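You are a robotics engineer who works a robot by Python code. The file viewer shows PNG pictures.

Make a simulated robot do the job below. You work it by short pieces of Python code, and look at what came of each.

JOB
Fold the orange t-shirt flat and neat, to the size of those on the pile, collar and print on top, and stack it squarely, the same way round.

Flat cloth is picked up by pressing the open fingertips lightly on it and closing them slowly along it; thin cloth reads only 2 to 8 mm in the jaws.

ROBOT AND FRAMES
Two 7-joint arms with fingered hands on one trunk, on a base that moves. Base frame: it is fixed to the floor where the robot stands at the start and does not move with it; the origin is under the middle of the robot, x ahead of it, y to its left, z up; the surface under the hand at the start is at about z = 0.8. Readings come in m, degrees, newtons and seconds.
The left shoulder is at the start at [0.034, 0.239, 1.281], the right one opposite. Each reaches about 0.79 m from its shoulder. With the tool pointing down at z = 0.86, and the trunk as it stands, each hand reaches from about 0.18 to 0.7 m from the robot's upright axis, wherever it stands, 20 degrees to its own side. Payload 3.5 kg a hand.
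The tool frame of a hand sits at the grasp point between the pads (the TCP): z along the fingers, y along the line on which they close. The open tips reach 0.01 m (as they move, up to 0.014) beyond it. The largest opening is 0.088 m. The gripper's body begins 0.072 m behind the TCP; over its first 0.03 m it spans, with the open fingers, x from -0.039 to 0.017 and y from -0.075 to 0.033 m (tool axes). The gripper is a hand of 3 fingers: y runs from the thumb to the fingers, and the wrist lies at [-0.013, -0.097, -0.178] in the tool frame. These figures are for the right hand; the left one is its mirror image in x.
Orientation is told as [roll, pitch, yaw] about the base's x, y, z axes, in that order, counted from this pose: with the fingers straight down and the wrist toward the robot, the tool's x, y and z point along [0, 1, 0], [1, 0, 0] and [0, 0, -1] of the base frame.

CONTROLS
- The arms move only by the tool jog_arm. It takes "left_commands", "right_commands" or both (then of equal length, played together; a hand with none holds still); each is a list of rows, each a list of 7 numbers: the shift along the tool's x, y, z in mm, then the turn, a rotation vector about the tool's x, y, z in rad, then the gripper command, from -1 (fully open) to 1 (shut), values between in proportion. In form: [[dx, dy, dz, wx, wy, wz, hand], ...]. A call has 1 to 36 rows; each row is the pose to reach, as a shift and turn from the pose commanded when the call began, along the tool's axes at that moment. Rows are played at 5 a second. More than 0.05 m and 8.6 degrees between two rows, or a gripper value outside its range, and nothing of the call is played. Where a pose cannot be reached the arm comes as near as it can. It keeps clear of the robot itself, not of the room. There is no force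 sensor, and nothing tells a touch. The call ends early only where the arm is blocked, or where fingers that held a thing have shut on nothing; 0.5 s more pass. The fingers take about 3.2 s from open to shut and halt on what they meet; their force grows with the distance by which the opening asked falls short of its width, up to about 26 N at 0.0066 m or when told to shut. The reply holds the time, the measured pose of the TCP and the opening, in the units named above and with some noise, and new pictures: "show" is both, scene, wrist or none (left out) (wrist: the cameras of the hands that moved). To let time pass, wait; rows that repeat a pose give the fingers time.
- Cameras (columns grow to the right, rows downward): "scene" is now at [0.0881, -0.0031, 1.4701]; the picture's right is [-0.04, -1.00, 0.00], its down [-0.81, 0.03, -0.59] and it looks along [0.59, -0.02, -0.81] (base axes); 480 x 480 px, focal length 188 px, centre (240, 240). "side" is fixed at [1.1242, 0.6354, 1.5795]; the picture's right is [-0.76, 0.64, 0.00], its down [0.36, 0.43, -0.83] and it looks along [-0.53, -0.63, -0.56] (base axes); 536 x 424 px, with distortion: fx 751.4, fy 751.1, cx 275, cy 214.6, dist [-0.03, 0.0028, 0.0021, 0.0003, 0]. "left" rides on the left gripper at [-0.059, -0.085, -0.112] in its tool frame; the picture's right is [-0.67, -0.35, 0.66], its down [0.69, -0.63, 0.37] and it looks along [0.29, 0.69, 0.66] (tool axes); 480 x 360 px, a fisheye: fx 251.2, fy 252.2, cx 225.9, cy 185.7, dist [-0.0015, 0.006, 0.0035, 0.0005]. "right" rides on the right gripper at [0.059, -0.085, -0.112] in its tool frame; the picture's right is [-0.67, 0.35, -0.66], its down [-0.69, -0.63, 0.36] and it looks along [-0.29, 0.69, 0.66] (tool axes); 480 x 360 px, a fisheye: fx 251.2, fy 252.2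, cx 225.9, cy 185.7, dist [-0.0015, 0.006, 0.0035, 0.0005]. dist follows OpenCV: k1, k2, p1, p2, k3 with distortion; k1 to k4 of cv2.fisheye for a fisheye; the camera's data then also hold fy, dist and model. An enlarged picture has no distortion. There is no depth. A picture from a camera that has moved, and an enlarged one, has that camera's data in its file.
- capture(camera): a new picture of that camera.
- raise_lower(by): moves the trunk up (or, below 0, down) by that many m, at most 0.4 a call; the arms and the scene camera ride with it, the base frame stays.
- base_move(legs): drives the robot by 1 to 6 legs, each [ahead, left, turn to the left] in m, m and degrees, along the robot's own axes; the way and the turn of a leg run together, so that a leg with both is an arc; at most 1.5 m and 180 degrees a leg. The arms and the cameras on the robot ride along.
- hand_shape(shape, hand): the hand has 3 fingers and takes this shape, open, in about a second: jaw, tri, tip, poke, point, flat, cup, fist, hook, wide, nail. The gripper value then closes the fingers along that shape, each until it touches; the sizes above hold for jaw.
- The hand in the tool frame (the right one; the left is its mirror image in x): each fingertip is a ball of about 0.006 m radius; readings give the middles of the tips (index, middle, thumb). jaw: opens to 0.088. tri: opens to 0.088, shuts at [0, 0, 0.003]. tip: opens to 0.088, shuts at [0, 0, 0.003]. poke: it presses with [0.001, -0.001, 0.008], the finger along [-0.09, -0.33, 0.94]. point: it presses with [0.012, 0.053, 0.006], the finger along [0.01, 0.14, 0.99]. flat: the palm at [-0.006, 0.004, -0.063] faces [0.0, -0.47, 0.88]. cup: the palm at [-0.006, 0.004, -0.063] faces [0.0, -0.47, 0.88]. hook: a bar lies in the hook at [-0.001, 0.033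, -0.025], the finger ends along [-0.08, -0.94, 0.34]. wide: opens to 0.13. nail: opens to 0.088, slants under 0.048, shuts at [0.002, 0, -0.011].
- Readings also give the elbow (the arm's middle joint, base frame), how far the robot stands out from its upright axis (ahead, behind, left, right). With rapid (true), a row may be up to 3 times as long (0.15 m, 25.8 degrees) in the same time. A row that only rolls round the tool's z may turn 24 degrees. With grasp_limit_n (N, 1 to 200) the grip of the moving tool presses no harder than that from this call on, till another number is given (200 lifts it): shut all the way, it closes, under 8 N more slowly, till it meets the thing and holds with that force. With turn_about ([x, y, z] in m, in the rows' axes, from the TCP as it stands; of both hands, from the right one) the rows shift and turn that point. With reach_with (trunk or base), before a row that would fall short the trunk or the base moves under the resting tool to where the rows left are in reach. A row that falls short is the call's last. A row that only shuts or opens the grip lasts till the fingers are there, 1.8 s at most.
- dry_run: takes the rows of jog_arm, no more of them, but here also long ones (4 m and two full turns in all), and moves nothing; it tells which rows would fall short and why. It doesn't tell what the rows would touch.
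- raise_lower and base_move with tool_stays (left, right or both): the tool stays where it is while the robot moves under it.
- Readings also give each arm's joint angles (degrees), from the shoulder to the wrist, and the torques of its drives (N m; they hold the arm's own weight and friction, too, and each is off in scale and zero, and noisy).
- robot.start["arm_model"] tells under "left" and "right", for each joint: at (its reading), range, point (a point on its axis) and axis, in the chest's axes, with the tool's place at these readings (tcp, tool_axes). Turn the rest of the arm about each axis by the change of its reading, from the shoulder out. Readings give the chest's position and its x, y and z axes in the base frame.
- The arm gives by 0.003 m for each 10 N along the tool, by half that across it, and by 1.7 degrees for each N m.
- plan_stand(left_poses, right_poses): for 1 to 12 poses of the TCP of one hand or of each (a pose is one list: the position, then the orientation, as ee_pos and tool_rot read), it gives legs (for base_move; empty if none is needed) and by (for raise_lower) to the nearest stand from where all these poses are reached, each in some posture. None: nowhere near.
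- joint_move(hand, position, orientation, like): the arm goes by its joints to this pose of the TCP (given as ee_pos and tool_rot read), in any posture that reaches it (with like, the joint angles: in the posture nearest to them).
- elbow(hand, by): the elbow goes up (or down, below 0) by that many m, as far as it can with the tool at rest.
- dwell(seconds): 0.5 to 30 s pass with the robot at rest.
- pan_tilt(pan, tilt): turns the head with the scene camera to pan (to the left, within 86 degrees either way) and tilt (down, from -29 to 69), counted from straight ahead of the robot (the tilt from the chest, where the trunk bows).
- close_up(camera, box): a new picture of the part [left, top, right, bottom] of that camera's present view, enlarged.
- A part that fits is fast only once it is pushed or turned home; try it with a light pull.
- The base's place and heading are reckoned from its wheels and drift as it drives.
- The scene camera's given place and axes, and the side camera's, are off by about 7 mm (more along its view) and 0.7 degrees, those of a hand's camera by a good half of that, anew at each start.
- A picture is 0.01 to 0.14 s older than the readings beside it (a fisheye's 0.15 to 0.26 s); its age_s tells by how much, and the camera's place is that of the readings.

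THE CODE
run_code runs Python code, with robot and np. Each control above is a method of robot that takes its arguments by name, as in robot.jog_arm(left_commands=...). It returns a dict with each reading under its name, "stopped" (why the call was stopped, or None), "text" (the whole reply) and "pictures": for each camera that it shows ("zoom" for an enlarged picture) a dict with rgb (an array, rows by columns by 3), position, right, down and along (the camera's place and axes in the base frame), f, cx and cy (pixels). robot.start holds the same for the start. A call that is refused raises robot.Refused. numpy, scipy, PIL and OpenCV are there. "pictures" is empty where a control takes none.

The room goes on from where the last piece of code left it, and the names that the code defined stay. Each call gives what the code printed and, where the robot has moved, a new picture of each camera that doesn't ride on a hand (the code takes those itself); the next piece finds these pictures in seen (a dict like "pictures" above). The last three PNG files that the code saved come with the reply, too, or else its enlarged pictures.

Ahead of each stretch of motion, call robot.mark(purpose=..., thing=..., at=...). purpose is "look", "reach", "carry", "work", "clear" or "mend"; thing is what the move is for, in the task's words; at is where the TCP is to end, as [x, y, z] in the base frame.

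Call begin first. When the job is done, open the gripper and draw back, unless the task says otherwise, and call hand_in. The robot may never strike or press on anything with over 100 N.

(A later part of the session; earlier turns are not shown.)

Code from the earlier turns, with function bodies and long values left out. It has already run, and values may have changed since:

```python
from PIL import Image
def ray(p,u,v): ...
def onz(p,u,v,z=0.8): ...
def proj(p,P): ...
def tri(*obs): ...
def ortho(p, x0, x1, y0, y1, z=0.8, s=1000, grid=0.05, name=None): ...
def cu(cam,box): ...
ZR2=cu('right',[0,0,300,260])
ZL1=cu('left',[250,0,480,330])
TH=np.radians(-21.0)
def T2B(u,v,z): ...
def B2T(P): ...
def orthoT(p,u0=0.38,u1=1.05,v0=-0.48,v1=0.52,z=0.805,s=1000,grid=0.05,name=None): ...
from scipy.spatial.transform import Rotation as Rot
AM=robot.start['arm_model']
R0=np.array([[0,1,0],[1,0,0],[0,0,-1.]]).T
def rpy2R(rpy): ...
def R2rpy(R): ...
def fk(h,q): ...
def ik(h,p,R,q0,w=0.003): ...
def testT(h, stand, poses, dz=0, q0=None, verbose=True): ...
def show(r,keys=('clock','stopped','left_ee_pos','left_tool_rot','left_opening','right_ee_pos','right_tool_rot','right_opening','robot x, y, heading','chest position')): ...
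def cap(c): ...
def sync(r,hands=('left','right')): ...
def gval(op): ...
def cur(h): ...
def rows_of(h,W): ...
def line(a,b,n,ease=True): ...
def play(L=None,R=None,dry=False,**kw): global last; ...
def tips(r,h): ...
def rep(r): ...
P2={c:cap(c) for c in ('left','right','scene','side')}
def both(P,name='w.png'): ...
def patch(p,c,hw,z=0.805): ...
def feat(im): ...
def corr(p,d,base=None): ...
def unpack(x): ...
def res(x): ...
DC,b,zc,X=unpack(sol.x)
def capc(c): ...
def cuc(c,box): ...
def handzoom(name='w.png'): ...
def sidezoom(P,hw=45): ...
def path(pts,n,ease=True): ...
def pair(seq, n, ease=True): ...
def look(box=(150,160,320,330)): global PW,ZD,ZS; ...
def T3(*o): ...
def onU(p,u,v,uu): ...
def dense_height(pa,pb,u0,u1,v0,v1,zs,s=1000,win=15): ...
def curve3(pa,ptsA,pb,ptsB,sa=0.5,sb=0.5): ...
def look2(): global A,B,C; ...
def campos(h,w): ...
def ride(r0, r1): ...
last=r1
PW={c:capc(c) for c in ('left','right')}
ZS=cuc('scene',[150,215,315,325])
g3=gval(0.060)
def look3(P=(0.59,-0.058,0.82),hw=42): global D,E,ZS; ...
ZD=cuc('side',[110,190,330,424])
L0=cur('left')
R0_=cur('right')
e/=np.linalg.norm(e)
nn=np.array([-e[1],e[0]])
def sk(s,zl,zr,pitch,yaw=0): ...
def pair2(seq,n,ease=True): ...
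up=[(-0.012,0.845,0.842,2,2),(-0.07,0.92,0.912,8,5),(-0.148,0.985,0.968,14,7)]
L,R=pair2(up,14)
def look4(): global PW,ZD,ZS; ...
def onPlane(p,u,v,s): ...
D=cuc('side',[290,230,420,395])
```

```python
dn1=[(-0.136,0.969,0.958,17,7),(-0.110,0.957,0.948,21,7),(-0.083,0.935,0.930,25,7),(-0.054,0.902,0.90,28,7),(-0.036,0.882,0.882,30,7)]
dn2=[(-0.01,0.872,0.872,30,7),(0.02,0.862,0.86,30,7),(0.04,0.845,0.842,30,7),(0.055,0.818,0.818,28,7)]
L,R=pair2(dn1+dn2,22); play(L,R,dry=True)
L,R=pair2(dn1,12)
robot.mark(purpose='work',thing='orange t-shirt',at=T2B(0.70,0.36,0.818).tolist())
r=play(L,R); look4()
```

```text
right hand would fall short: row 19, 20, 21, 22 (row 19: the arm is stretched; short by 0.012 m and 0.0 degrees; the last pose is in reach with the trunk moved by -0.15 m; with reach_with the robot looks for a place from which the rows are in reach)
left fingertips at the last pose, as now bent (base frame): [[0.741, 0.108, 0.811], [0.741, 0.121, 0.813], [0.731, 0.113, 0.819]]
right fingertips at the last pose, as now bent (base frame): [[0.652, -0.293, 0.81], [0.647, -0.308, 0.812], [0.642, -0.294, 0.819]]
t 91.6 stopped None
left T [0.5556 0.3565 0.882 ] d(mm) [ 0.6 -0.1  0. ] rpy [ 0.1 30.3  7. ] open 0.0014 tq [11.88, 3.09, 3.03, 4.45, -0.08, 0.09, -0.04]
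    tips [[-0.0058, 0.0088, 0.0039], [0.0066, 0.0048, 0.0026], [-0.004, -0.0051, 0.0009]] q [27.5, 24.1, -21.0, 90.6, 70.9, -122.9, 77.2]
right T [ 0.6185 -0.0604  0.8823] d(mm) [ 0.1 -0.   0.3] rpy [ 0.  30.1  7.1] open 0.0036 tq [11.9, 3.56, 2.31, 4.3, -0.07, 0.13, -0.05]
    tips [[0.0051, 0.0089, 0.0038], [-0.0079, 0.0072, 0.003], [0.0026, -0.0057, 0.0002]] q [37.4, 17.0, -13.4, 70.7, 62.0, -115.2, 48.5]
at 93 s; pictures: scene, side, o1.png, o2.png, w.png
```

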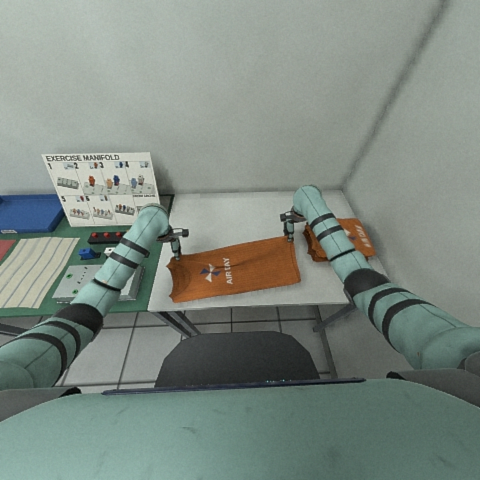

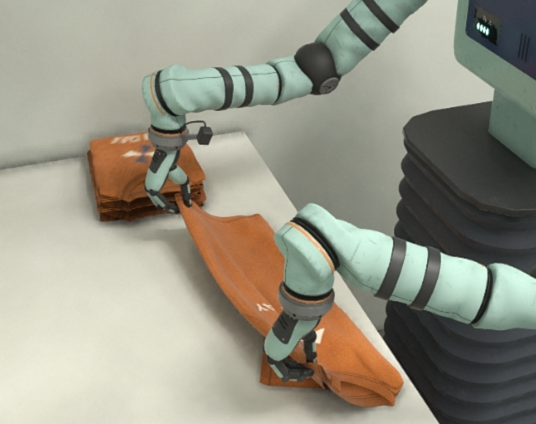

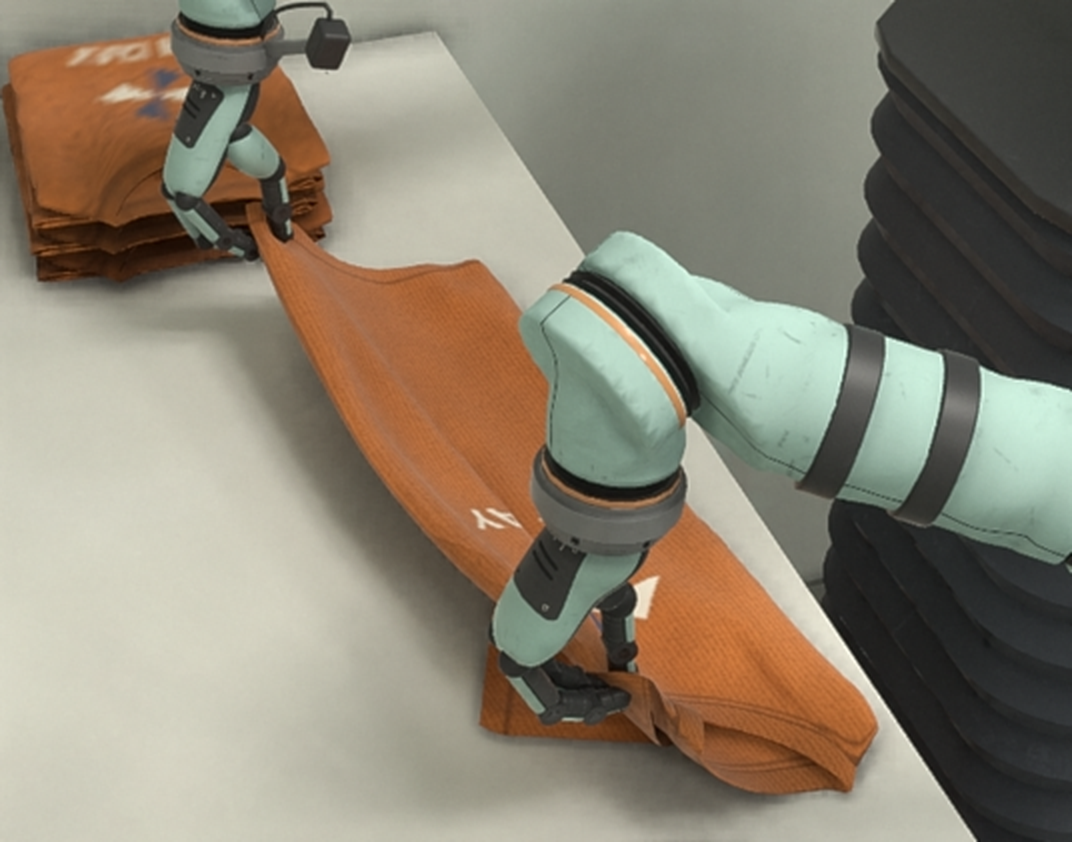

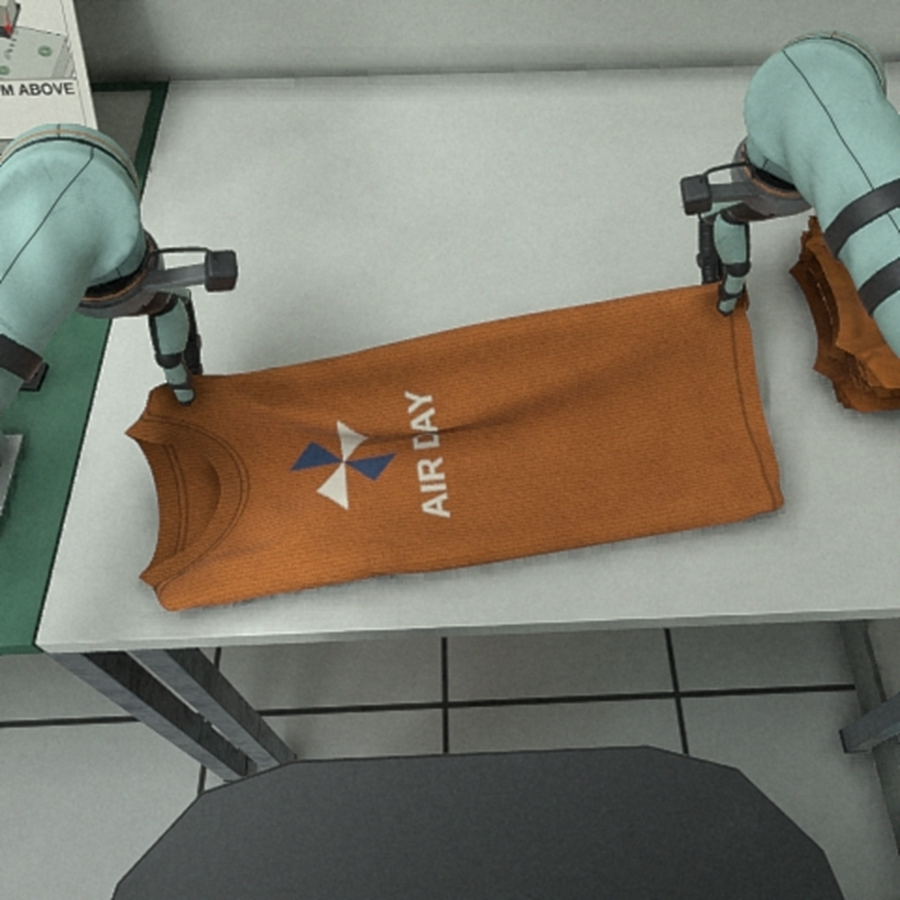

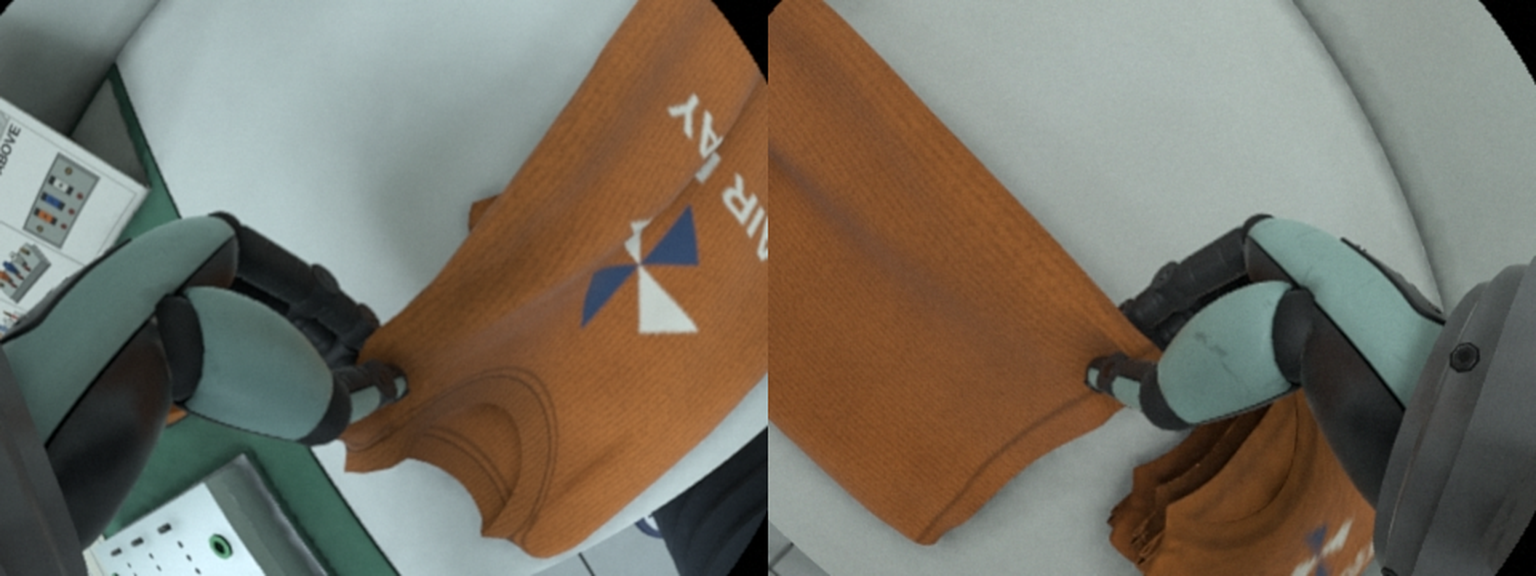

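```python
L0[:2]-=0.002*e; R0_[:2]+=0.002*e
dn2=[(-0.018,0.872,0.870,30,7),(0.003,0.858,0.852,29,7),(0.018,0.840,0.836,26,7),(0.028,0.820,0.817,22,7)]
L,R=pair2(dn2,9); d=play(L,R,dry=True)
if 'every row is in reach' in d['text']:
    robot.mark(purpose='work',thing='orange t-shirt',at=T2B(*L[-1][:3]).tolist())
    r=play(L,R); look4()
```

```text
every row is in reach
left fingertips at the last pose, as now bent (base frame): [[0.714, 0.115, 0.813], [0.715, 0.128, 0.817], [0.704, 0.12, 0.821]]
right fingertips at the last pose, as now bent (base frame): [[0.626, -0.29, 0.81], [0.621, -0.304, 0.812], [0.614, -0.29, 0.818]]
t 95.5 stopped None
left T [0.6181 0.3682 0.8199] d(mm) [ 0.2 -0.  -0.1] rpy [-0.1 22.1  6.8] open 0.0014 tq [12.73, 4.2, 2.96, 4.97, -0.1, 0.03, 0.01]
    tips [[-0.0058, 0.0088, 0.0039], [0.0066, 0.0048, 0.0026], [-0.004, -0.0051, 0.0009]] q [32.1, 22.7, -25.3, 70.9, 52.6, -92.1, 58.6]
right T [ 0.6823 -0.0533  0.817 ] d(mm) [ 0.3 -0.6  0. ] rpy [-0.2 22.1  7.1] open 0.0034 tq [13.02, 3.64, 1.85, 3.7, -0.01, 0.06, -0.03]
    tips [[0.0051, 0.0089, 0.0038], [-0.0079, 0.0072, 0.003], [0.0026, -0.0057, 0.0002]] q [47.4, 14.3, -19.6, 40.3, 48.7, -77.7, 28.5]
at 95 s; pictures: scene, side, o1.png, o2.png, w.png
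```

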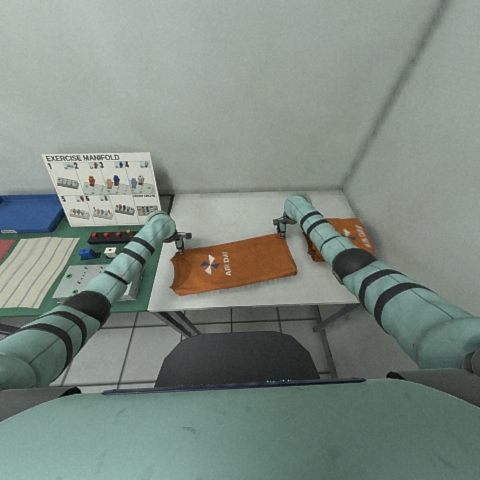

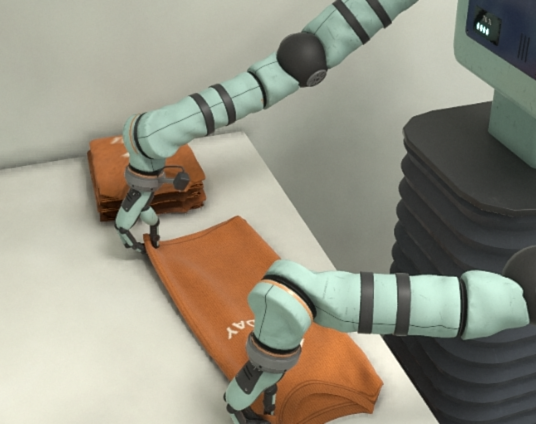

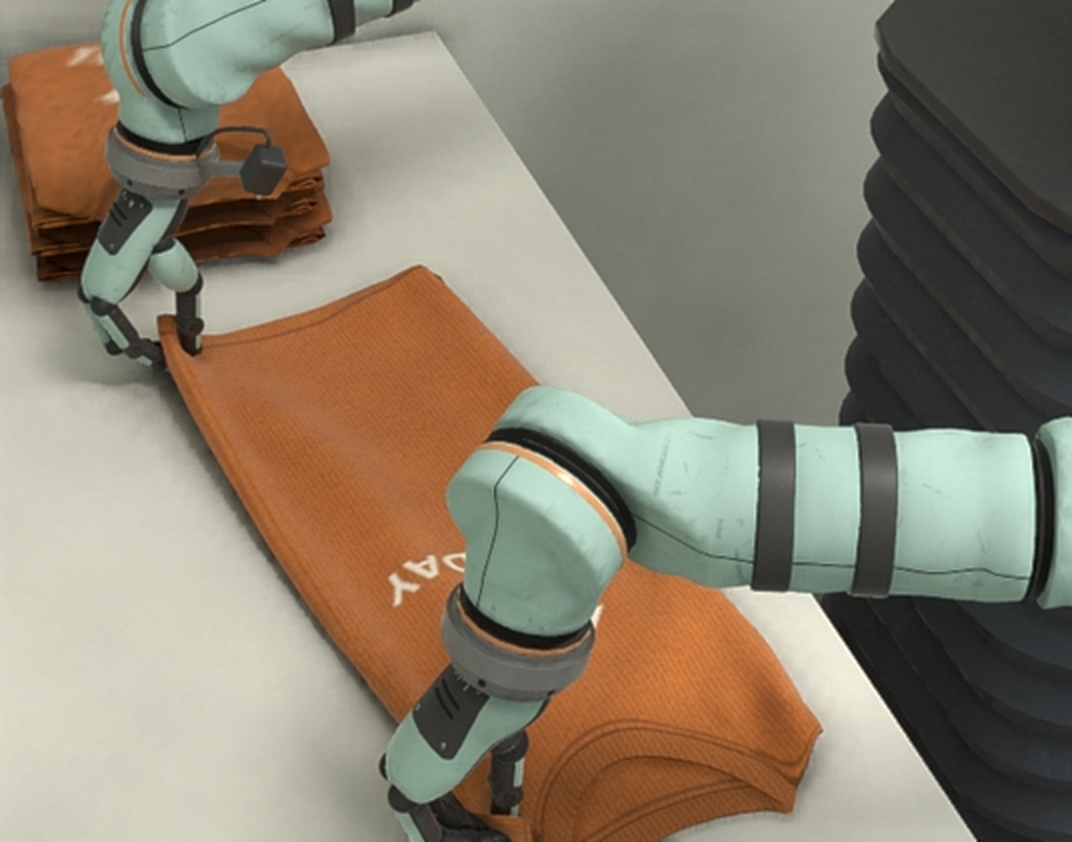

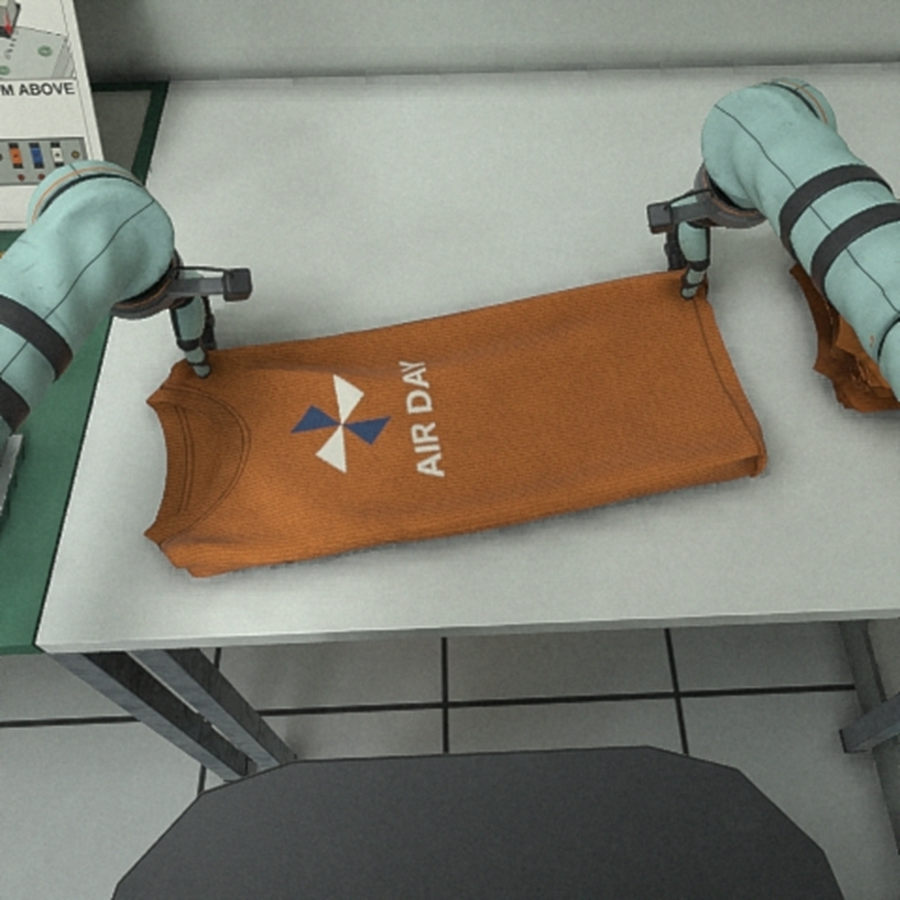

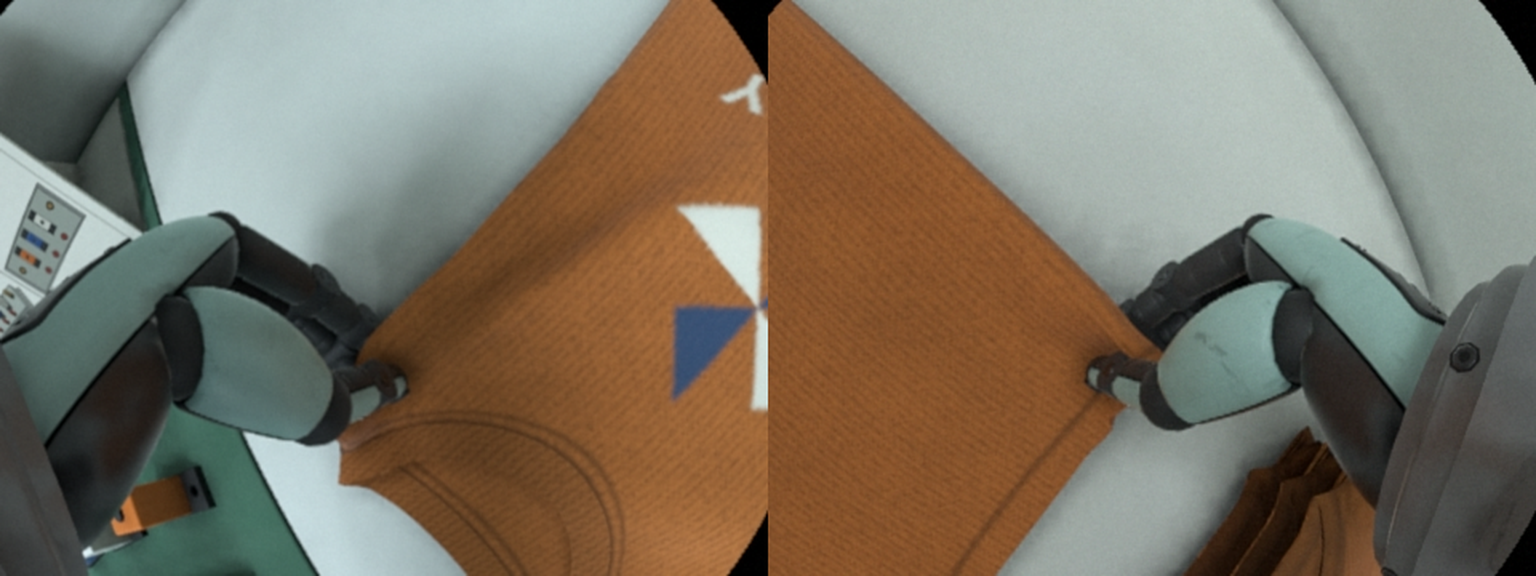

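```python
print(last['text'])
def handR(h,yaw,pitch=0,roll=0):
    # roll>0: wrist leans outward; pitch about the hand's own cross axis; yaw last
    s=1 if h=='right' else -1
    return list(R2rpy(Rot.from_euler('z',yaw,degrees=True).as_matrix()@Rot.from_euler('y',pitch,degrees=True).as_matrix()@Rot.from_euler('x',s*roll,degrees=True).as_matrix()@R0))
print(campos('right',[0,0,0]+handR('right',0,0,10)),campos('left',[0,0,0]+handR('left',0,0,10)))
def two(c,z,yaw,half=0.072,pitch=0,roll=7,toe=9):
    a=np.radians(yaw); l=np.array([-np.sin(a),np.cos(a)])
    return [*(np.array(c)+half*l),z]+handR('left',yaw-toe,pitch,roll),[*(np.array(c)-half*l),z]+handR('right',yaw+toe,pitch,roll)
qL=np.array(last['left_joint angles']); qR=np.array(last['right_joint angles'])
pick=[two((0.57,0.155),z,-81) for z in (0.88,0.812,0.95,1.09)]
place=[two((0.65,v),z,-90,pitch=p) for v,z,p in ((-0.08,1.11,0),(-0.16,1.09,0),(-0.28,1.0,-10),(-0.36,0.875,-15))]
for stand in [(0.16,0.33,-35),(0.16,0.25,-35),(0.16,0.15,-30)]:
    print('PICK',stand); testT('left',stand,[p[0] for p in pick],q0=np.array([20,20,-20,90,30,-80,50.])); testT('right',stand,[p[1] for p in pick],q0=np.array([15,18,-18,96,28,-78,47.]))
for stand in [(0.17,0.0,-40),(0.17,0.1,-45)]:
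    print('PLACE',stand); testT('left',stand,[p[0] for p in place],q0=np.array([20,20,-20,90,30,-80,50.])); testT('right',stand,[p[1] for p in place],q0=np.array([15,18,-18,96,28,-78,47.]))
```

```text
clock: 95.5
left_ee_pos: [0.709, 0.1222, 0.8199]
left_tool_rot: [-0.1, 22.1, -14.2]
left_opening: 0.0014
left_shape: jaw
left_fingertips: [[-0.0058, 0.0088, 0.0039], [0.0066, 0.0048, 0.0026], [-0.004, -0.0051, 0.0009]]
left_joint angles: [32.1, 22.7, -25.3, 70.9, 52.6, -92.1, 58.6]
left_joint torques: [12.73, 4.2, 2.96, 4.97, -0.1, 0.03, 0.01]
left_elbow: [0.472, 0.33, 1.048]
right_ee_pos: [0.6179, -0.2943, 0.817]
right_tool_rot: [-0.2, 22.1, -13.9]
right_opening: 0.0034
right_shape: jaw
right_fingertips: [[0.0051, 0.0089, 0.0038], [-0.0079, 0.0072, 0.003], [0.0026, -0.0057, 0.0002]]
right_joint angles: [47.4, 14.3, -19.6, 40.3, 48.7, -77.7, 28.5]
right_joint torques: [13.02, 3.64, 1.85, 3.7, -0.01, 0.06, -0.03]
right_elbow: [0.317, -0.248, 1.092]
left joints allow a turn about the tool's z of: [70.0, -70.0]
right joints allow a turn about the tool's z of: [40.0, -20.0]
trunk travel left (down, up): [-0.35, 0.104]
robot x, y, heading: [0.1643, 0.0971, -21.0]
stands out: [0.63, 0.25, 0.4, 0.34]
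chest position: [0.1475, 0.1056, 1.2759]
chest axes: [[0.9325, -0.3598, -0.0329], [0.36, 0.933, -0.0002], [0.0308, -0.0117, 0.9995]]
head pan, tilt: [-2.2, 52.1]
[-0.085   0.0387  0.1205] [-0.085  -0.0387  0.1205]
PICK (0.16, 0.33, -35)
left [  0.641   0.166   0.88   -7.      0.    -90.   ] q [ 28.  20. -16.  80.  79. -87. -10.] err 0.000 0.0 elbow [0.5  0.49 1.03] wr [0.68 0.26 1.05]
left [  0.641   0.166   0.812  -7.      0.    -90.   ] q [ 27.  17. -16.  67.  75. -76. -24.] err 0.000 0.0 elbow [0.49 0.48 1.03] wr [0.68 0.26 0.99]
left [  0.641   0.166   0.95   -7.      0.    -90.   ] q [ 31.  26. -16.  90.  86. -95.   3.] err 0.000 0.0 elbow [0.52 0.5  1.05] wr [0.68 0.26 1.12]
left [  0.641   0.166   1.09   -7.      0.    -90.   ] q [  45.   37.  -19.   98.  104. -106.   24.] err 0.000 0.0 elbow [0.58 0.5  1.13] wr [0.68 0.26 1.26]
right [  0.499   0.144   0.88    7.      0.    -72.   ] q [  10.  -20.  -38.   87.  -10. -110.  111.] err 0.000 0.0 elbow [0.16 0.19 1.  ] wr [0.44 0.23 1.05]
right [  0.499   0.144   0.812   7.      0.    -72.   ] q [  12.  -16.  -40.   75.  -11. -100.  117.] err 0.000 0.0 elbow [0.15 0.17 1.  ] wr [0.44 0.23 0.99]
right [  0.499   0.144   0.95    7.      0.    -72.   ] q [  15.  -21.  -39.   96.    1. -128.  115.] err 0.000 0.0 elbow [0.18 0.18 1.01] wr [0.44 0.23 1.12]
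right [  0.499   0.144   1.09    7.      0.    -72.   ] q [  30.  -21.  -37.  109.   30. -162.  133.] err 0.016 6.4 elbow [0.23 0.16 1.04] wr [0.42 0.22 1.24]
PICK (0.16, 0.25, -35)
left [  0.641   0.166   0.88   -7.      0.    -90.   ] q [ 18.  30. -13.  91.  86. -88. -11.] err 0.000 0.0 elbow [0.49 0.48 1.03] wr [0.68 0.26 1.05]
left [  0.641   0.166   0.812  -7.      0.    -90.   ] q [ 17.  25. -14.  79.  82. -79. -25.] err 0.000 0.0 elbow [0.47 0.46 1.02] wr [0.68 0.26 0.99]
left [  0.641   0.166   0.95   -7.      0.    -90.   ] q [ 22.  38. -15. 100.  94. -92.   1.] err 0.000 0.0 elbow [0.52 0.5  1.06] wr [0.68 0.26 1.12]
left [  0.641   0.166   1.09   -7.      0.    -90.   ] q [  36.   52.  -16.  109.  112. -100.   21.] err 0.000 0.0 elbow [0.58 0.51 1.14] wr [0.68 0.26 1.26]
right [  0.499   0.144   0.88    7.      0.    -72.   ] q [  16.  -21.  -52.   79.    4. -123.  134.] err 0.000 0.0 elbow [0.18 0.11 1.01] wr [0.44 0.23 1.05]
right [  0.499   0.144   0.812   7.      0.    -72.   ] q [  19.  -19.  -55.   67.    2. -111.  138.] err 0.000 0.0 elbow [0.18 0.09 1.01] wr [0.44 0.23 0.99]
right [  0.499   0.144   0.95    7.      0.    -72.   ] q [  23.  -21.  -53.   89.   23. -146.  145.] err 0.000 0.0 elbow [0.2  0.1  1.02] wr [0.44 0.23 1.12]
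right [  0.499   0.144   1.09    7.      0.    -72.   ] q [  29.  -21.  -49.  107.   35. -162.  146.] err 0.028 12.0 elbow [0.22 0.08 1.04] wr [0.4  0.2  1.23]
PICK (0.16, 0.15, -30)
left [  0.641   0.166   0.88   -7.      0.    -90.   ] q [ 15.  44. -19.  94.  98. -80. -19.] err 0.000 0.0 elbow [0.48 0.47 1.07] wr [0.68 0.26 1.05]
left [  0.641   0.166   0.812  -7.      0.    -90.   ] q [ 14.  37. -20.  82.  94. -75. -32.] err 0.000 0.0 elbow [0.46 0.45 1.04] wr [0.68 0.26 0.99]
left [  0.641   0.166   0.95   -7.      0.    -90.   ] q [ 18.  52. -19. 103. 105. -83.  -9.] err 0.000 0.0 elbow [0.5  0.49 1.1 ] wr [0.68 0.26 1.12]
left [  0.641   0.166   1.09   -7.      0.    -90.   ] q [ 31.  66. -17. 111. 122. -90.   7.] err 0.000 0.0 elbow [0.54 0.51 1.19] wr [0.68 0.26 1.26]
right [  0.499   0.144   0.88    7.      0.    -72.   ] q [  33.  -21.  -69.   71.   39. -140.  170.] err 0.006 2.7 elbow [ 0.24 -0.01  1.04] wr [0.43 0.21 1.05]
right [  0.499   0.144   0.812   7.      0.    -72.   ] q [  38.  -21.  -78.   57.   39. -121.  170.] err 0.007 2.5 elbow [ 0.26 -0.01  1.05] wr [0.43 0.21 0.99]
right [  0.499   0.144   0.95    7.      0.    -72.   ] q [  30.  -21.  -63.   84.   43. -154.  170.] err 0.014 6.0 elbow [ 0.24 -0.01  1.04] wr [0.42 0.2  1.12]
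right [  0.499   0.144   1.09    7.      0.    -72.   ] q [  33.  -21.  -58.  102.   44. -162.  164.] err 0.044 19.1 elbow [ 0.25 -0.01  1.04] wr [0.4  0.17 1.21]
PLACE (0.17, 0.0, -40)
left [  0.722  -0.08    1.11   -7.      0.    -99.   ] q [  38.   50.   -5.   92.  124. -117.   10.] err 0.000 0.0 elbow [0.62 0.21 1.15] wr [0.77 0.01 1.28]
left [  0.722  -0.16    1.09   -7.      0.    -99.   ] q [  47.   40.  -10.   82.  112. -113.    7.] err 0.000 0.0 elbow [0.62 0.14 1.14] wr [ 0.77 -0.07  1.26]
left [  0.722  -0.28    1.     -7.    -10.    -99.   ] q [ 52.  24. -15.  55.  97. -86. -23.] err 0.000 0.0 elbow [0.59 0.06 1.13] wr [ 0.78 -0.16  1.16]
left [  0.722  -0.36    0.875  -7.    -15.    -99.   ] q [ 63.  10. -32.  11. 117. -54. -67.] err 0.026 6.1 elbow [ 0.55 -0.03  1.16] wr [ 0.74 -0.21  1.03]
right [  0.578  -0.08    1.11    7.      0.    -81.   ] q [ 132.  -12. -103.   66.  135.  -99.  170.] err 0.000 0.0 elbow [ 0.33 -0.16  1.4 ] wr [0.53 0.01 1.28]
right [  0.578  -0.16    1.09    7.      0.    -81.   ] q [ 126.   -2. -108.   76.  125.  -92.  168.] err 0.000 0.0 elbow [ 0.33 -0.22  1.41] wr [ 0.53 -0.07  1.26]
right [  0.578  -0.28    1.      7.    -10.    -81.   ] q [ 115.   -2. -125.   76.  107.  -82.  170.] err 0.000 0.0 elbow [ 0.34 -0.26  1.35] wr [ 0.52 -0.16  1.16]
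right [  0.578  -0.36    0.875   7.    -15.    -81.   ] q [  90.   -5. -133.   55.   88.  -79.  167.] err 0.000 0.0 elbow [ 0.33 -0.29  1.23] wr [ 0.52 -0.23  1.02]
PLACE (0.17, 0.1, -45)
left [  0.722  -0.08    1.11   -7.      0.    -99.   ] q [  45.   43.   -6.   85.  114. -116.   12.] err 0.000 0.0 elbow [0.63 0.22 1.15] wr [0.77 0.01 1.28]
left [  0.722  -0.16    1.09   -7.      0.    -99.   ] q [  54.   33.  -10.   70.  102. -110.    5.] err 0.000 0.0 elbow [0.62 0.15 1.15] wr [ 0.77 -0.07  1.26]
left [  0.722  -0.28    1.     -7.    -10.    -99.   ] q [ 72.  16. -13.  16.  95. -74. -42.] err 0.000 0.0 elbow [0.58 0.04 1.21] wr [ 0.78 -0.16  1.16]
left [  0.722  -0.36    0.875  -7.    -15.    -99.   ] q [ 65.   9. -34.  11. 113. -41. -66.] err 0.059 11.5 elbow [0.54 0.03 1.16] wr [ 0.7  -0.17  1.04]
right [  0.578  -0.08    1.11    7.      0.    -81.   ] q [  69.  -21.  -40.   69.   70. -162.  167.] err 0.018 2.6 elbow [ 0.3  -0.12  1.16] wr [0.54 0.   1.28]
right [  0.578  -0.16    1.09    7.      0.    -81.   ] q [  65.  -11.  -39.   75.   70. -161.  162.] err 0.000 0.0 elbow [ 0.29 -0.17  1.15] wr [ 0.53 -0.07  1.26]
right [  0.578  -0.28    1.      7.    -10.    -81.   ] q [  65.    6.  -59.   69.   51. -120.  141.] err 0.000 0.0 elbow [ 0.25 -0.25  1.15] wr [ 0.52 -0.16  1.16]
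right [  0.578  -0.36    0.875   7.    -15.    -81.   ] q [ 65.   0. -75.  35.  34. -80. 132.] err 0.000 0.0 elbow [ 0.26 -0.22  1.14] wr [ 0.52 -0.23  1.02]
at 95 s; pictures: none, as the robot has not moved
```

```python
print('legs',[B2T(onz(corr(ZR2,DC['right']),*q,0.0)) for q in [(197,397),(183,381),(88,220)]])
sc=corr(P2['scene'],DC['scene']); print('legs scene',[B2T(onz(sc,*q,0.0)) for q in [(192,337),(183,337),(337,343)]],[B2T(onz(sc,*q,0.76)) for q in [(165,326),(318,320)]])
zl=corr(ZL1,DC['left']); print('base',[onz(zl,*q,0.12)[:2].round(3) for q in [(383,352),(392,343),(440,325),(465,321),(395,380)]])
def two(c,z,yaw,half=0.072,pL=0,pR=0,rL=5,rR=18,tL=6,tR=20):
    a=np.radians(yaw); l=np.array([-np.sin(a),np.cos(a)])
    return [*(np.array(c)+half*l),z]+handR('left',yaw-tL,pL,rL),[*(np.array(c)-half*l),z]+handR('right',yaw+tR,pR,rR)
place=[two((0.65,v),z,-90,pL=p,pR=p) for v,z,p in ((-0.12,1.055,0),(-0.24,0.96,-8),(-0.362,0.872,-15))]
def margin(h,q):
    rg=np.array(AM[h]['range']); return np.minimum(q-rg[:,0],rg[:,1]-q).min()
rs=[]
for hd in (-20,-35,-50,-65):
  for v in (-0.15,-0.05,0.05,0.15):
    st_=(0.175,v,hd)
    a=testT('left',st_,[p[0] for p in place],q0=np.array([25,25,-18,85,75,-85,0.]),verbose=False); b=testT('right',st_,[p[1] for p in place],q0=np.array([25,0,-30,85,10,-90,90.]),verbose=False)
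    print(st_,'errL %.3f errR %.3f'%(max(o[1] for o in a),max(o[1] for o in b)),'L q4min %.0f'%min(o[0][3] for o in a),'R',b[0][0].round(),b[-1][0].round(),'elbR',b[0][3][3].round(2),b[-1][3][3].round(2))
```

```text
legs [array([0.4449, 0.4176, 0.    ]), array([0.4323, 0.5051, 0.    ]), array([0.4357, 1.3226, 0.    ])]
legs scene [array([0.4765, 0.4726, 0.    ]), array([0.4791, 0.5357, 0.    ]), array([ 0.3976, -0.533 ,  0.    ])] [array([0.3932, 0.4032, 0.76  ]), array([ 0.3909, -0.1372,  0.76  ])]
base [array([0.222, 0.175]), array([0.238, 0.111]), array([ 0.236, -0.098]), array([ 0.221, -0.172]), array([0.133, 0.224])]
(0.175, -0.15, -20) errL 0.014 errR 0.021 L q4min 11 R [  43.  -21.  -51.   88.   43. -155.  170.] [  38.   15.  -68.   89.   30. -127.  168.] elbR [ 0.32 -0.3   1.07] [ 0.29 -0.48  1.04]
(0.175, -0.05, -20) errL 0.049 errR 0.003 L q4min 11 R [  34.  -21.  -40.   98.   34. -162.  159.] [  33.   27.  -60.   94.   23. -112.  154.] elbR [ 0.3  -0.2   1.05] [ 0.25 -0.44  1.05]
(0.175, 0.05, -20) errL 0.099 errR 0.000 L q4min 11 R [  26.  -21.  -26.  108.    9. -142.  122.] [ 19.  24. -31.  92.   3. -88. 121.] elbR [ 0.27 -0.1   1.03] [ 0.19 -0.32  1.01]
(0.175, 0.15, -20) errL 0.162 errR 0.000 L q4min 11 R [  26.  -20.   -8.  114.    3. -128.   98.] [ 17.  19.  -9.  84.  -2. -68.  95.] elbR [ 0.27 -0.02  1.03] [ 0.19 -0.2   1.01]
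(0.175, -0.15, -35) errL 0.000 errR 0.023 L q4min 47 R [  66.  -21.  -62.   78.   63. -137.  170.] [  53.    3.  -83.   76.   35. -115.  167.] elbR [ 0.34 -0.34  1.14] [ 0.28 -0.46  1.08]
(0.175, -0.05, -35) errL 0.013 errR 0.002 L q4min 11 R [  50.  -21.  -51.   86.   54. -158.  170.] [  53.   17.  -80.   80.   31. -102.  157.] elbR [ 0.3  -0.24  1.09] [ 0.25 -0.42  1.1 ]
(0.175, 0.05, -35) errL 0.056 errR 0.000 L q4min 11 R [  36.  -21.  -36.   96.   22. -140.  130.] [ 37.  18. -51.  77.   9. -82. 125.] elbR [ 0.26 -0.13  1.05] [ 0.19 -0.31  1.05]
(0.175, 0.15, -35) errL 0.115 errR 0.000 L q4min 11 R [  33.  -21.  -19.   99.    9. -125.  103.] [ 34.  14. -27.  65.  -2. -62.  99.] elbR [ 0.25 -0.04  1.05] [ 0.19 -0.2   1.04]
(0.175, -0.15, -50) errL 0.000 errR 0.027 L q4min 71 R [134. -21. -94.  73. 109. -77. 170.] [ 66. -12. -98.  61.  42. -98. 164.] elbR [ 0.31 -0.29  1.38] [ 0.26 -0.42  1.13]
(0.175, -0.05, -50) errL 0.000 errR 0.002 L q4min 49 R [  77.  -21.  -68.   76.   72. -133.  170.] [ 69.  -1. -98.  63.  38. -85. 157.] elbR [ 0.3  -0.28  1.18] [ 0.25 -0.37  1.15]
(0.175, 0.05, -50) errL 0.017 errR 0.000 L q4min 11 R [  51.  -21.  -48.   83.   38. -133.  138.] [ 55.   5. -70.  56.  15. -70. 129.] elbR [ 0.25 -0.17  1.1 ] [ 0.2  -0.29  1.1 ]
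(0.175, 0.15, -50) errL 0.068 errR 0.000 L q4min 11 R [  46.  -18.  -33.   85.   26. -121.  114.] [ 56.   2. -51.  35.   4. -47. 107.] elbR [ 0.23 -0.08  1.08] [ 0.21 -0.18  1.11]
(0.175, -0.15, -65) errL 0.000 errR 0.056 L q4min 85 R [151. -21. -90.  81. 105. -60. 167.] [ 57. -21. -90.  55.  21. -83. 143.] elbR [ 0.26 -0.27  1.43] [ 0.2  -0.38  1.1 ]
(0.175, -0.05, -65) errL 0.000 errR 0.017 L q4min 71 R [124. -21. -90.  75.  93. -81. 165.] [  72.  -21. -104.   40.   37.  -66.  145.] elbR [ 0.27 -0.25  1.35] [ 0.22 -0.3   1.15]
(0.175, 0.05, -65) errL 0.000 errR 0.003 L q4min 44 R [  78.  -21.  -67.   72.   61. -114.  146.] [ 68. -21. -90.  19.  25. -44. 123.] elbR [ 0.24 -0.2   1.19] [ 0.22 -0.19  1.14]
(0.175, 0.15, -65) errL 0.027 errR 0.035 L q4min 11 R [  62.  -21.  -47.   70.   38. -109.  118.] [ 68. -16. -71.  11.  11. -28. 107.] elbR [ 0.21 -0.1   1.13] [ 0.21 -0.12  1.15]
at 95 s; pictures: none, as the robot has not moved
```

```python
import itertools,time
t0=time.time(); rs=[]
for lean in [dict(rL=0,tL=0,rR=25,tR=25),dict(rL=0,tL=5,rR=20,tR=15)]:
  place=[two((0.65,v),z,-90,pL=p,pR=p,**lean) for v,z,p in ((-0.195,1.035,-5),(-0.362,0.872,-12))]
  print(lean,'cam gap',np.linalg.norm(campos('left',place[0][0])-campos('right',place[0][1])))
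  for dz in (0,-0.06):
   for hd in (-25,-35,-45):
    for v in (-0.12,-0.06,0.0):
      st_=(0.175,v,hd)
      a=testT('left',st_,[p[0] for p in place],dz=dz,q0=np.array([25,25,-18,85,75,-85,0.]),verbose=False); b=testT('right',st_,[p[1] for p in place],dz=dz,q0=np.array([25,0,-30,85,10,-90,90.]),verbose=False)
      if max(o[1] for o in a+b)<0.001: print(dz,st_,'L',a[-1][0].round(),'R',b[0][0].round(),b[-1][0].round(),'elbR',b[0][3][3].round(2),b[-1][3][3].round(2))
print(time.time()-t0)
```

```text
{'rL': 0, 'tL': 0, 'rR': 25, 'tR': 25} cam gap 0.12084770192412692
0 (0.175, -0.12, -25) L [ 58.   4. -20.  22.  91. -57. -58.] R [  25.  -21.  -47.   99.    5. -131.  133.] [ 24.  12. -52.  93.   1. -96. 136.] elbR [ 0.25 -0.27  1.03] [ 0.2  -0.43  1.  ]
0 (0.175, -0.12, -35) L [ 42.  20. -26.  53.  87. -56. -38.] R [  35.  -21.  -54.   92.   18. -132.  141.] [ 36.   9. -65.  84.   9. -94. 142.] elbR [ 0.26 -0.29  1.05] [ 0.21 -0.44  1.03]
0 (0.175, -0.06, -35) L [ 55.  10. -24.  28.  90. -52. -51.] R [  27.  -20.  -45.   98.    6. -121.  121.] [ 28.  10. -49.  85.  -0. -81. 123.] elbR [ 0.23 -0.23  1.03] [ 0.17 -0.37  1.01]
0 (0.175, -0.12, -45) L [ 29.  27. -15.  69.  81. -60. -30.] R [  48.  -21.  -63.   86.   33. -130.  150.] [ 50.   4. -80.  75.  18. -89. 149.] elbR [ 0.26 -0.32  1.08] [ 0.21 -0.44  1.08]
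0 (0.175, -0.06, -45) L [ 39.  22. -19.  55.  81. -55. -33.] R [  36.  -20.  -52.   91.   16. -120.  127.] [ 40.   5. -62.  75.   5. -77. 128.] elbR [ 0.23 -0.25  1.05] [ 0.17 -0.37  1.04]
0 (0.175, 0.0, -45) L [ 53.  14. -19.  29.  85. -49. -47.] R [  31.  -19.  -42.   94.    9. -111.  111.] [ 35.   5. -47.  72.  -0. -66. 111.] elbR [ 0.21 -0.19  1.04] [ 0.16 -0.31  1.03]
-0.06 (0.175, -0.12, -25) L [ 55.  13. -31.  46.  91. -61. -36.] R [  37.  -21.  -44.  102.   27. -154.  149.] [  33.   19.  -57.  103.   19. -113.  146.] elbR [ 0.29 -0.28  0.99] [ 0.23 -0.47  0.97]
-0.06 (0.175, -0.12, -35) L [ 43.  26. -29.  65.  87. -61. -24.] R [  46.  -21.  -51.   95.   39. -151.  155.] [  46.   14.  -69.   95.   26. -108.  150.] elbR [ 0.29 -0.31  1.02] [ 0.23 -0.47  1.01]
-0.06 (0.175, -0.06, -35) L [ 53.  17. -29.  48.  87. -57. -30.] R [  37.  -21.  -42.  101.   20. -138.  130.] [ 33.  14. -51.  95.  12. -95. 126.] elbR [ 0.26 -0.24  0.99] [ 0.18 -0.4   0.97]
-0.06 (0.175, -0.12, -45) L [ 30.  33. -17.  79.  83. -65. -17.] R [  59.  -21.  -58.   89.   51. -144.  161.] [ 58.   7. -80.  86.  31. -99. 153.] elbR [ 0.29 -0.33  1.06] [ 0.23 -0.47  1.05]
-0.06 (0.175, -0.06, -45) L [ 40.  29. -23.  67.  81. -60. -19.] R [  46.  -21.  -49.   94.   30. -135.  135.] [ 45.  10. -63.  86.  18. -89. 130.] elbR [ 0.26 -0.26  1.02] [ 0.18 -0.4   1.01]
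-0.06 (0.175, 0.0, -45) L [ 51.  22. -26.  48.  83. -55. -26.] R [  40.  -20.  -39.   98.   20. -125.  117.] [ 38.   8. -47.  83.  10. -78. 111.] elbR [ 0.24 -0.2   1.  ] [ 0.16 -0.33  0.98]
{'rL': 0, 'tL': 5, 'rR': 20, 'tR': 15} cam gap 0.10255370074551383
0 (0.175, -0.06, -45) L [ 41.  23. -19.  50.  88. -58. -41.] R [  48.  -21.  -55.   82.   36. -140.  154.] [ 51.   2. -73.  68.  22. -95. 148.] elbR [ 0.26 -0.26  1.09] [ 0.22 -0.37  1.08]
0 (0.175, 0.0, -45) L [ 62.  14. -39.  11. 118. -49. -65.] R [  39.  -21.  -44.   86.   16. -127.  130.] [ 42.   2. -55.  66.   7. -84. 129.] elbR [ 0.24 -0.2   1.06] [ 0.19 -0.31  1.05]
-0.06 (0.175, -0.06, -45) L [ 42.  28. -22.  63.  88. -63. -26.] R [  58.  -21.  -51.   85.   56. -158.  168.] [  58.    7.  -74.   79.   36. -106.  153.] elbR [ 0.29 -0.27  1.06] [ 0.23 -0.4   1.05]
-0.06 (0.175, 0.0, -45) L [ 53.  20. -24.  43.  88. -59. -35.] R [  48.  -21.  -41.   89.   32. -143.  140.] [ 48.   7. -57.  77.  20. -96. 132.] elbR [ 0.26 -0.21  1.03] [ 0.2  -0.34  1.01]
8.129533529281616
at 95 s; pictures: none, as the robot has not moved
```

```python
def standT(r=None):
    r=r or last; x,y,h=r['robot x, y, heading']; return (*B2T(np.array([x,y,0]))[:2],h-np.degrees(TH))
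def remap(w,a,b):
    # pose w as seen from stand a, put at the same place relative to stand b
    Rr=Rot.from_euler('z',b[2]-a[2],degrees=True).as_matrix()
    p=Rr@(np.array(w[:3])-[a[0],a[1],0])+[b[0],b[1],0]
    return [*p,*R2rpy(Rr@rpy2R(w[3:6])),w[6] if len(w)>6 else 1]
now=standT(); print(now)
def trial(stand,seq):
    Ls=[cur('left')+[0,0,0.08,0,0,0,0]]+[remap(p[0],stand,now) for p in seq]; Rs=[cur('right')+[0,0,0.08,0,0,0,0]]+[remap(p[1],stand,now) for p in seq]
    t=robot.dry_run(left_commands=rows_of('left',Ls),right_commands=rows_of('right',Rs))['text']
    print(stand,[l for l in t.split('\n') if 'fingertips' not in l])
for lean in [dict(rL=0,tL=0,rR=20,tR=25),dict(rL=0,tL=-5,rR=15,tR=30)]:
    print(lean)
    seq=[two((0.65,v),z,-90,pL=p,pR=p,**lean) for v,z,p in ((-0.362,0.9,0),(-0.362,0.815,0),(-0.34,0.87,0),(-0.28,0.94,0),(-0.195,1.04,0),(-0.28,0.95,-6),(-0.362,0.872,-12))]
    for stand in [(0.175,-0.02,-45),(0.175,-0.05,-42),(0.175,-0.06,-35),(0.175,0.02,-52)]: trial(stand,seq)
```

```text
(np.float64(0.11858973617264158), np.float64(0.14953051352317112), np.float64(0.0))
{'rL': 0, 'tL': 0, 'rR': 20, 'tR': 25}
(0.175, -0.02, -45) ['left hand would fall short: row 3 (row 3: the arm is stretched; short by 0.037 m and 0.0 degrees; another posture of the arm reaches the last pose; with reach_with the robot looks for a place from which the rows are in reach)']
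(0.175, -0.05, -42) ['left hand would fall short: row 3 (row 3: the arm is stretched; short by 0.02 m and 0.0 degrees; another posture of the arm reaches the last pose; with reach_with the robot looks for a place from which the rows are in reach)']
(0.175, -0.06, -35) ['left hand would fall short: row 3, 4 (row 3: the arm is stretched; short by 0.068 m and 0.0 degrees; another posture of the arm reaches the last pose; with reach_with the robot looks for a place from which the rows are in reach)']
(0.175, 0.02, -52) ['left hand would fall short: row 3 (row 3: the arm is stretched; short by 0.039 m and 0.0 degrees; another posture of the arm reaches the last pose; with reach_with the robot looks for a place from which the rows are in reach)']
{'rL': 0, 'tL': -5, 'rR': 15, 'tR': 30}
(0.175, -0.02, -45) ['left hand would fall short: row 3 (row 3: the arm is stretched; short by 0.024 m and 0.0 degrees; another posture of the arm reaches the last pose; with reach_with the robot looks for a place from which the rows are in reach)']
(0.175, -0.05, -42) ['left hand would fall short: row 3 (row 3: the arm is stretched; short by 0.007 m and 0.0 degrees; another posture of the arm reaches the last pose; with reach_with the robot looks for a place from which the rows are in reach)']
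(0.175, -0.06, -35) ['left hand would fall short: row 3, 4 (row 3: the arm is stretched; short by 0.052 m and 0.0 degrees; another posture of the arm reaches the last pose; with reach_with the robot looks for a place from which the rows are in reach)']
(0.175, 0.02, -52) ['left hand would fall short: row 3 (row 3: the arm is stretched; short by 0.027 m and 0.0 degrees; another posture of the arm reaches the last pose; with reach_with the robot looks for a place from which the rows are in reach)']
at 95 s; pictures: scene, side
```

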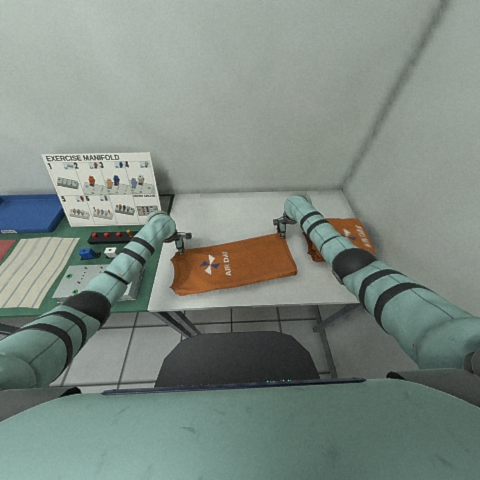

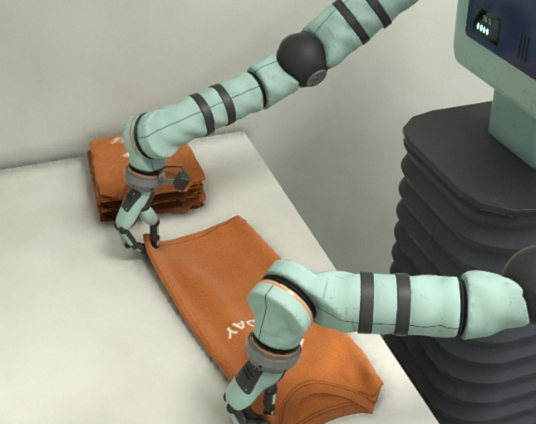

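```python
def withg(w,g): w=np.array(w,float); w[6]=g; return w
a=sk(0.030,0.824,0.821,18,7); b=sk(0.044,0.836,0.833,12,7); c=sk(0.046,0.885,0.885,4,4)
g4=gval(0.040)
L=line(cur('left'),withg(a[0],g4),3,ease=False); R=line(cur('right'),withg(a[1],g4),3,ease=False)
L+=[L[-1]]+path([L[-1],withg(b[0],g4),withg(c[0],g4)],5); R+=[R[-1]]+path([R[-1],withg(b[1],g4),withg(c[1],g4)],5)
d=play(L,R,dry=True)
if 'every row is in reach' in d['text']:
    robot.mark(purpose='clear',thing='orange t-shirt',at=T2B(*L[-1][:3]).tolist())
    r=play(L,R)
    ZD=cuc('side',[130,180,420,424]); ZS=cuc('scene',[155,205,315,315])
    orthoT(ZS,0.40,0.8,-0.17,0.45,z=0.814,s=1600,grid=0.02,name='o1.png'); Image.fromarray(ZD['rgb']).resize((1072,842),Image.LANCZOS).save('o2.png')
    PW={c:capc(c) for c in ('left','right')}; both(PW)
```

```text
every row is in reach
left fingertips at the last pose, as now bent (base frame): [[0.733, 0.11, 0.881], [0.734, 0.123, 0.883], [0.722, 0.116, 0.884]]
right fingertips at the last pose, as now bent (base frame): [[0.646, -0.295, 0.88], [0.64, -0.308, 0.882], [0.632, -0.294, 0.884]]
t 97.7 stopped None
left T [0.6358 0.3711 0.8853] d(mm) [0.2 0.2 0.3] rpy [-0.2  4.3  4.2] open 0.0403 tq [11.77, 3.75, 3.75, 4.42, -0.12, 0.24, 0.05]
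    tips [[-0.0049, 0.026, 0.0031], [0.0089, 0.0256, 0.0029], [-0.0003, -0.0262, 0.0024]] q [26.4, 27.8, -24.6, 90.9, 42.8, -87.5, 61.3]
right T [ 0.7    -0.0509  0.8852] d(mm) [ 0.3 -0.9  0.2] rpy [-0.2  4.3  4.2] open 0.0398 tq [12.62, 2.97, 2.55, 3.8, 0.01, 0.28, -0.05]
    tips [[0.0052, 0.026, 0.0027], [-0.0084, 0.026, 0.0038], [-0.0001, -0.0268, 0.0026]] q [36.4, 19.1, -18.0, 71.0, 41.1, -78.7, 39.8]
at 98 s; pictures: scene, side, o1.png, o2.png, w.png
```

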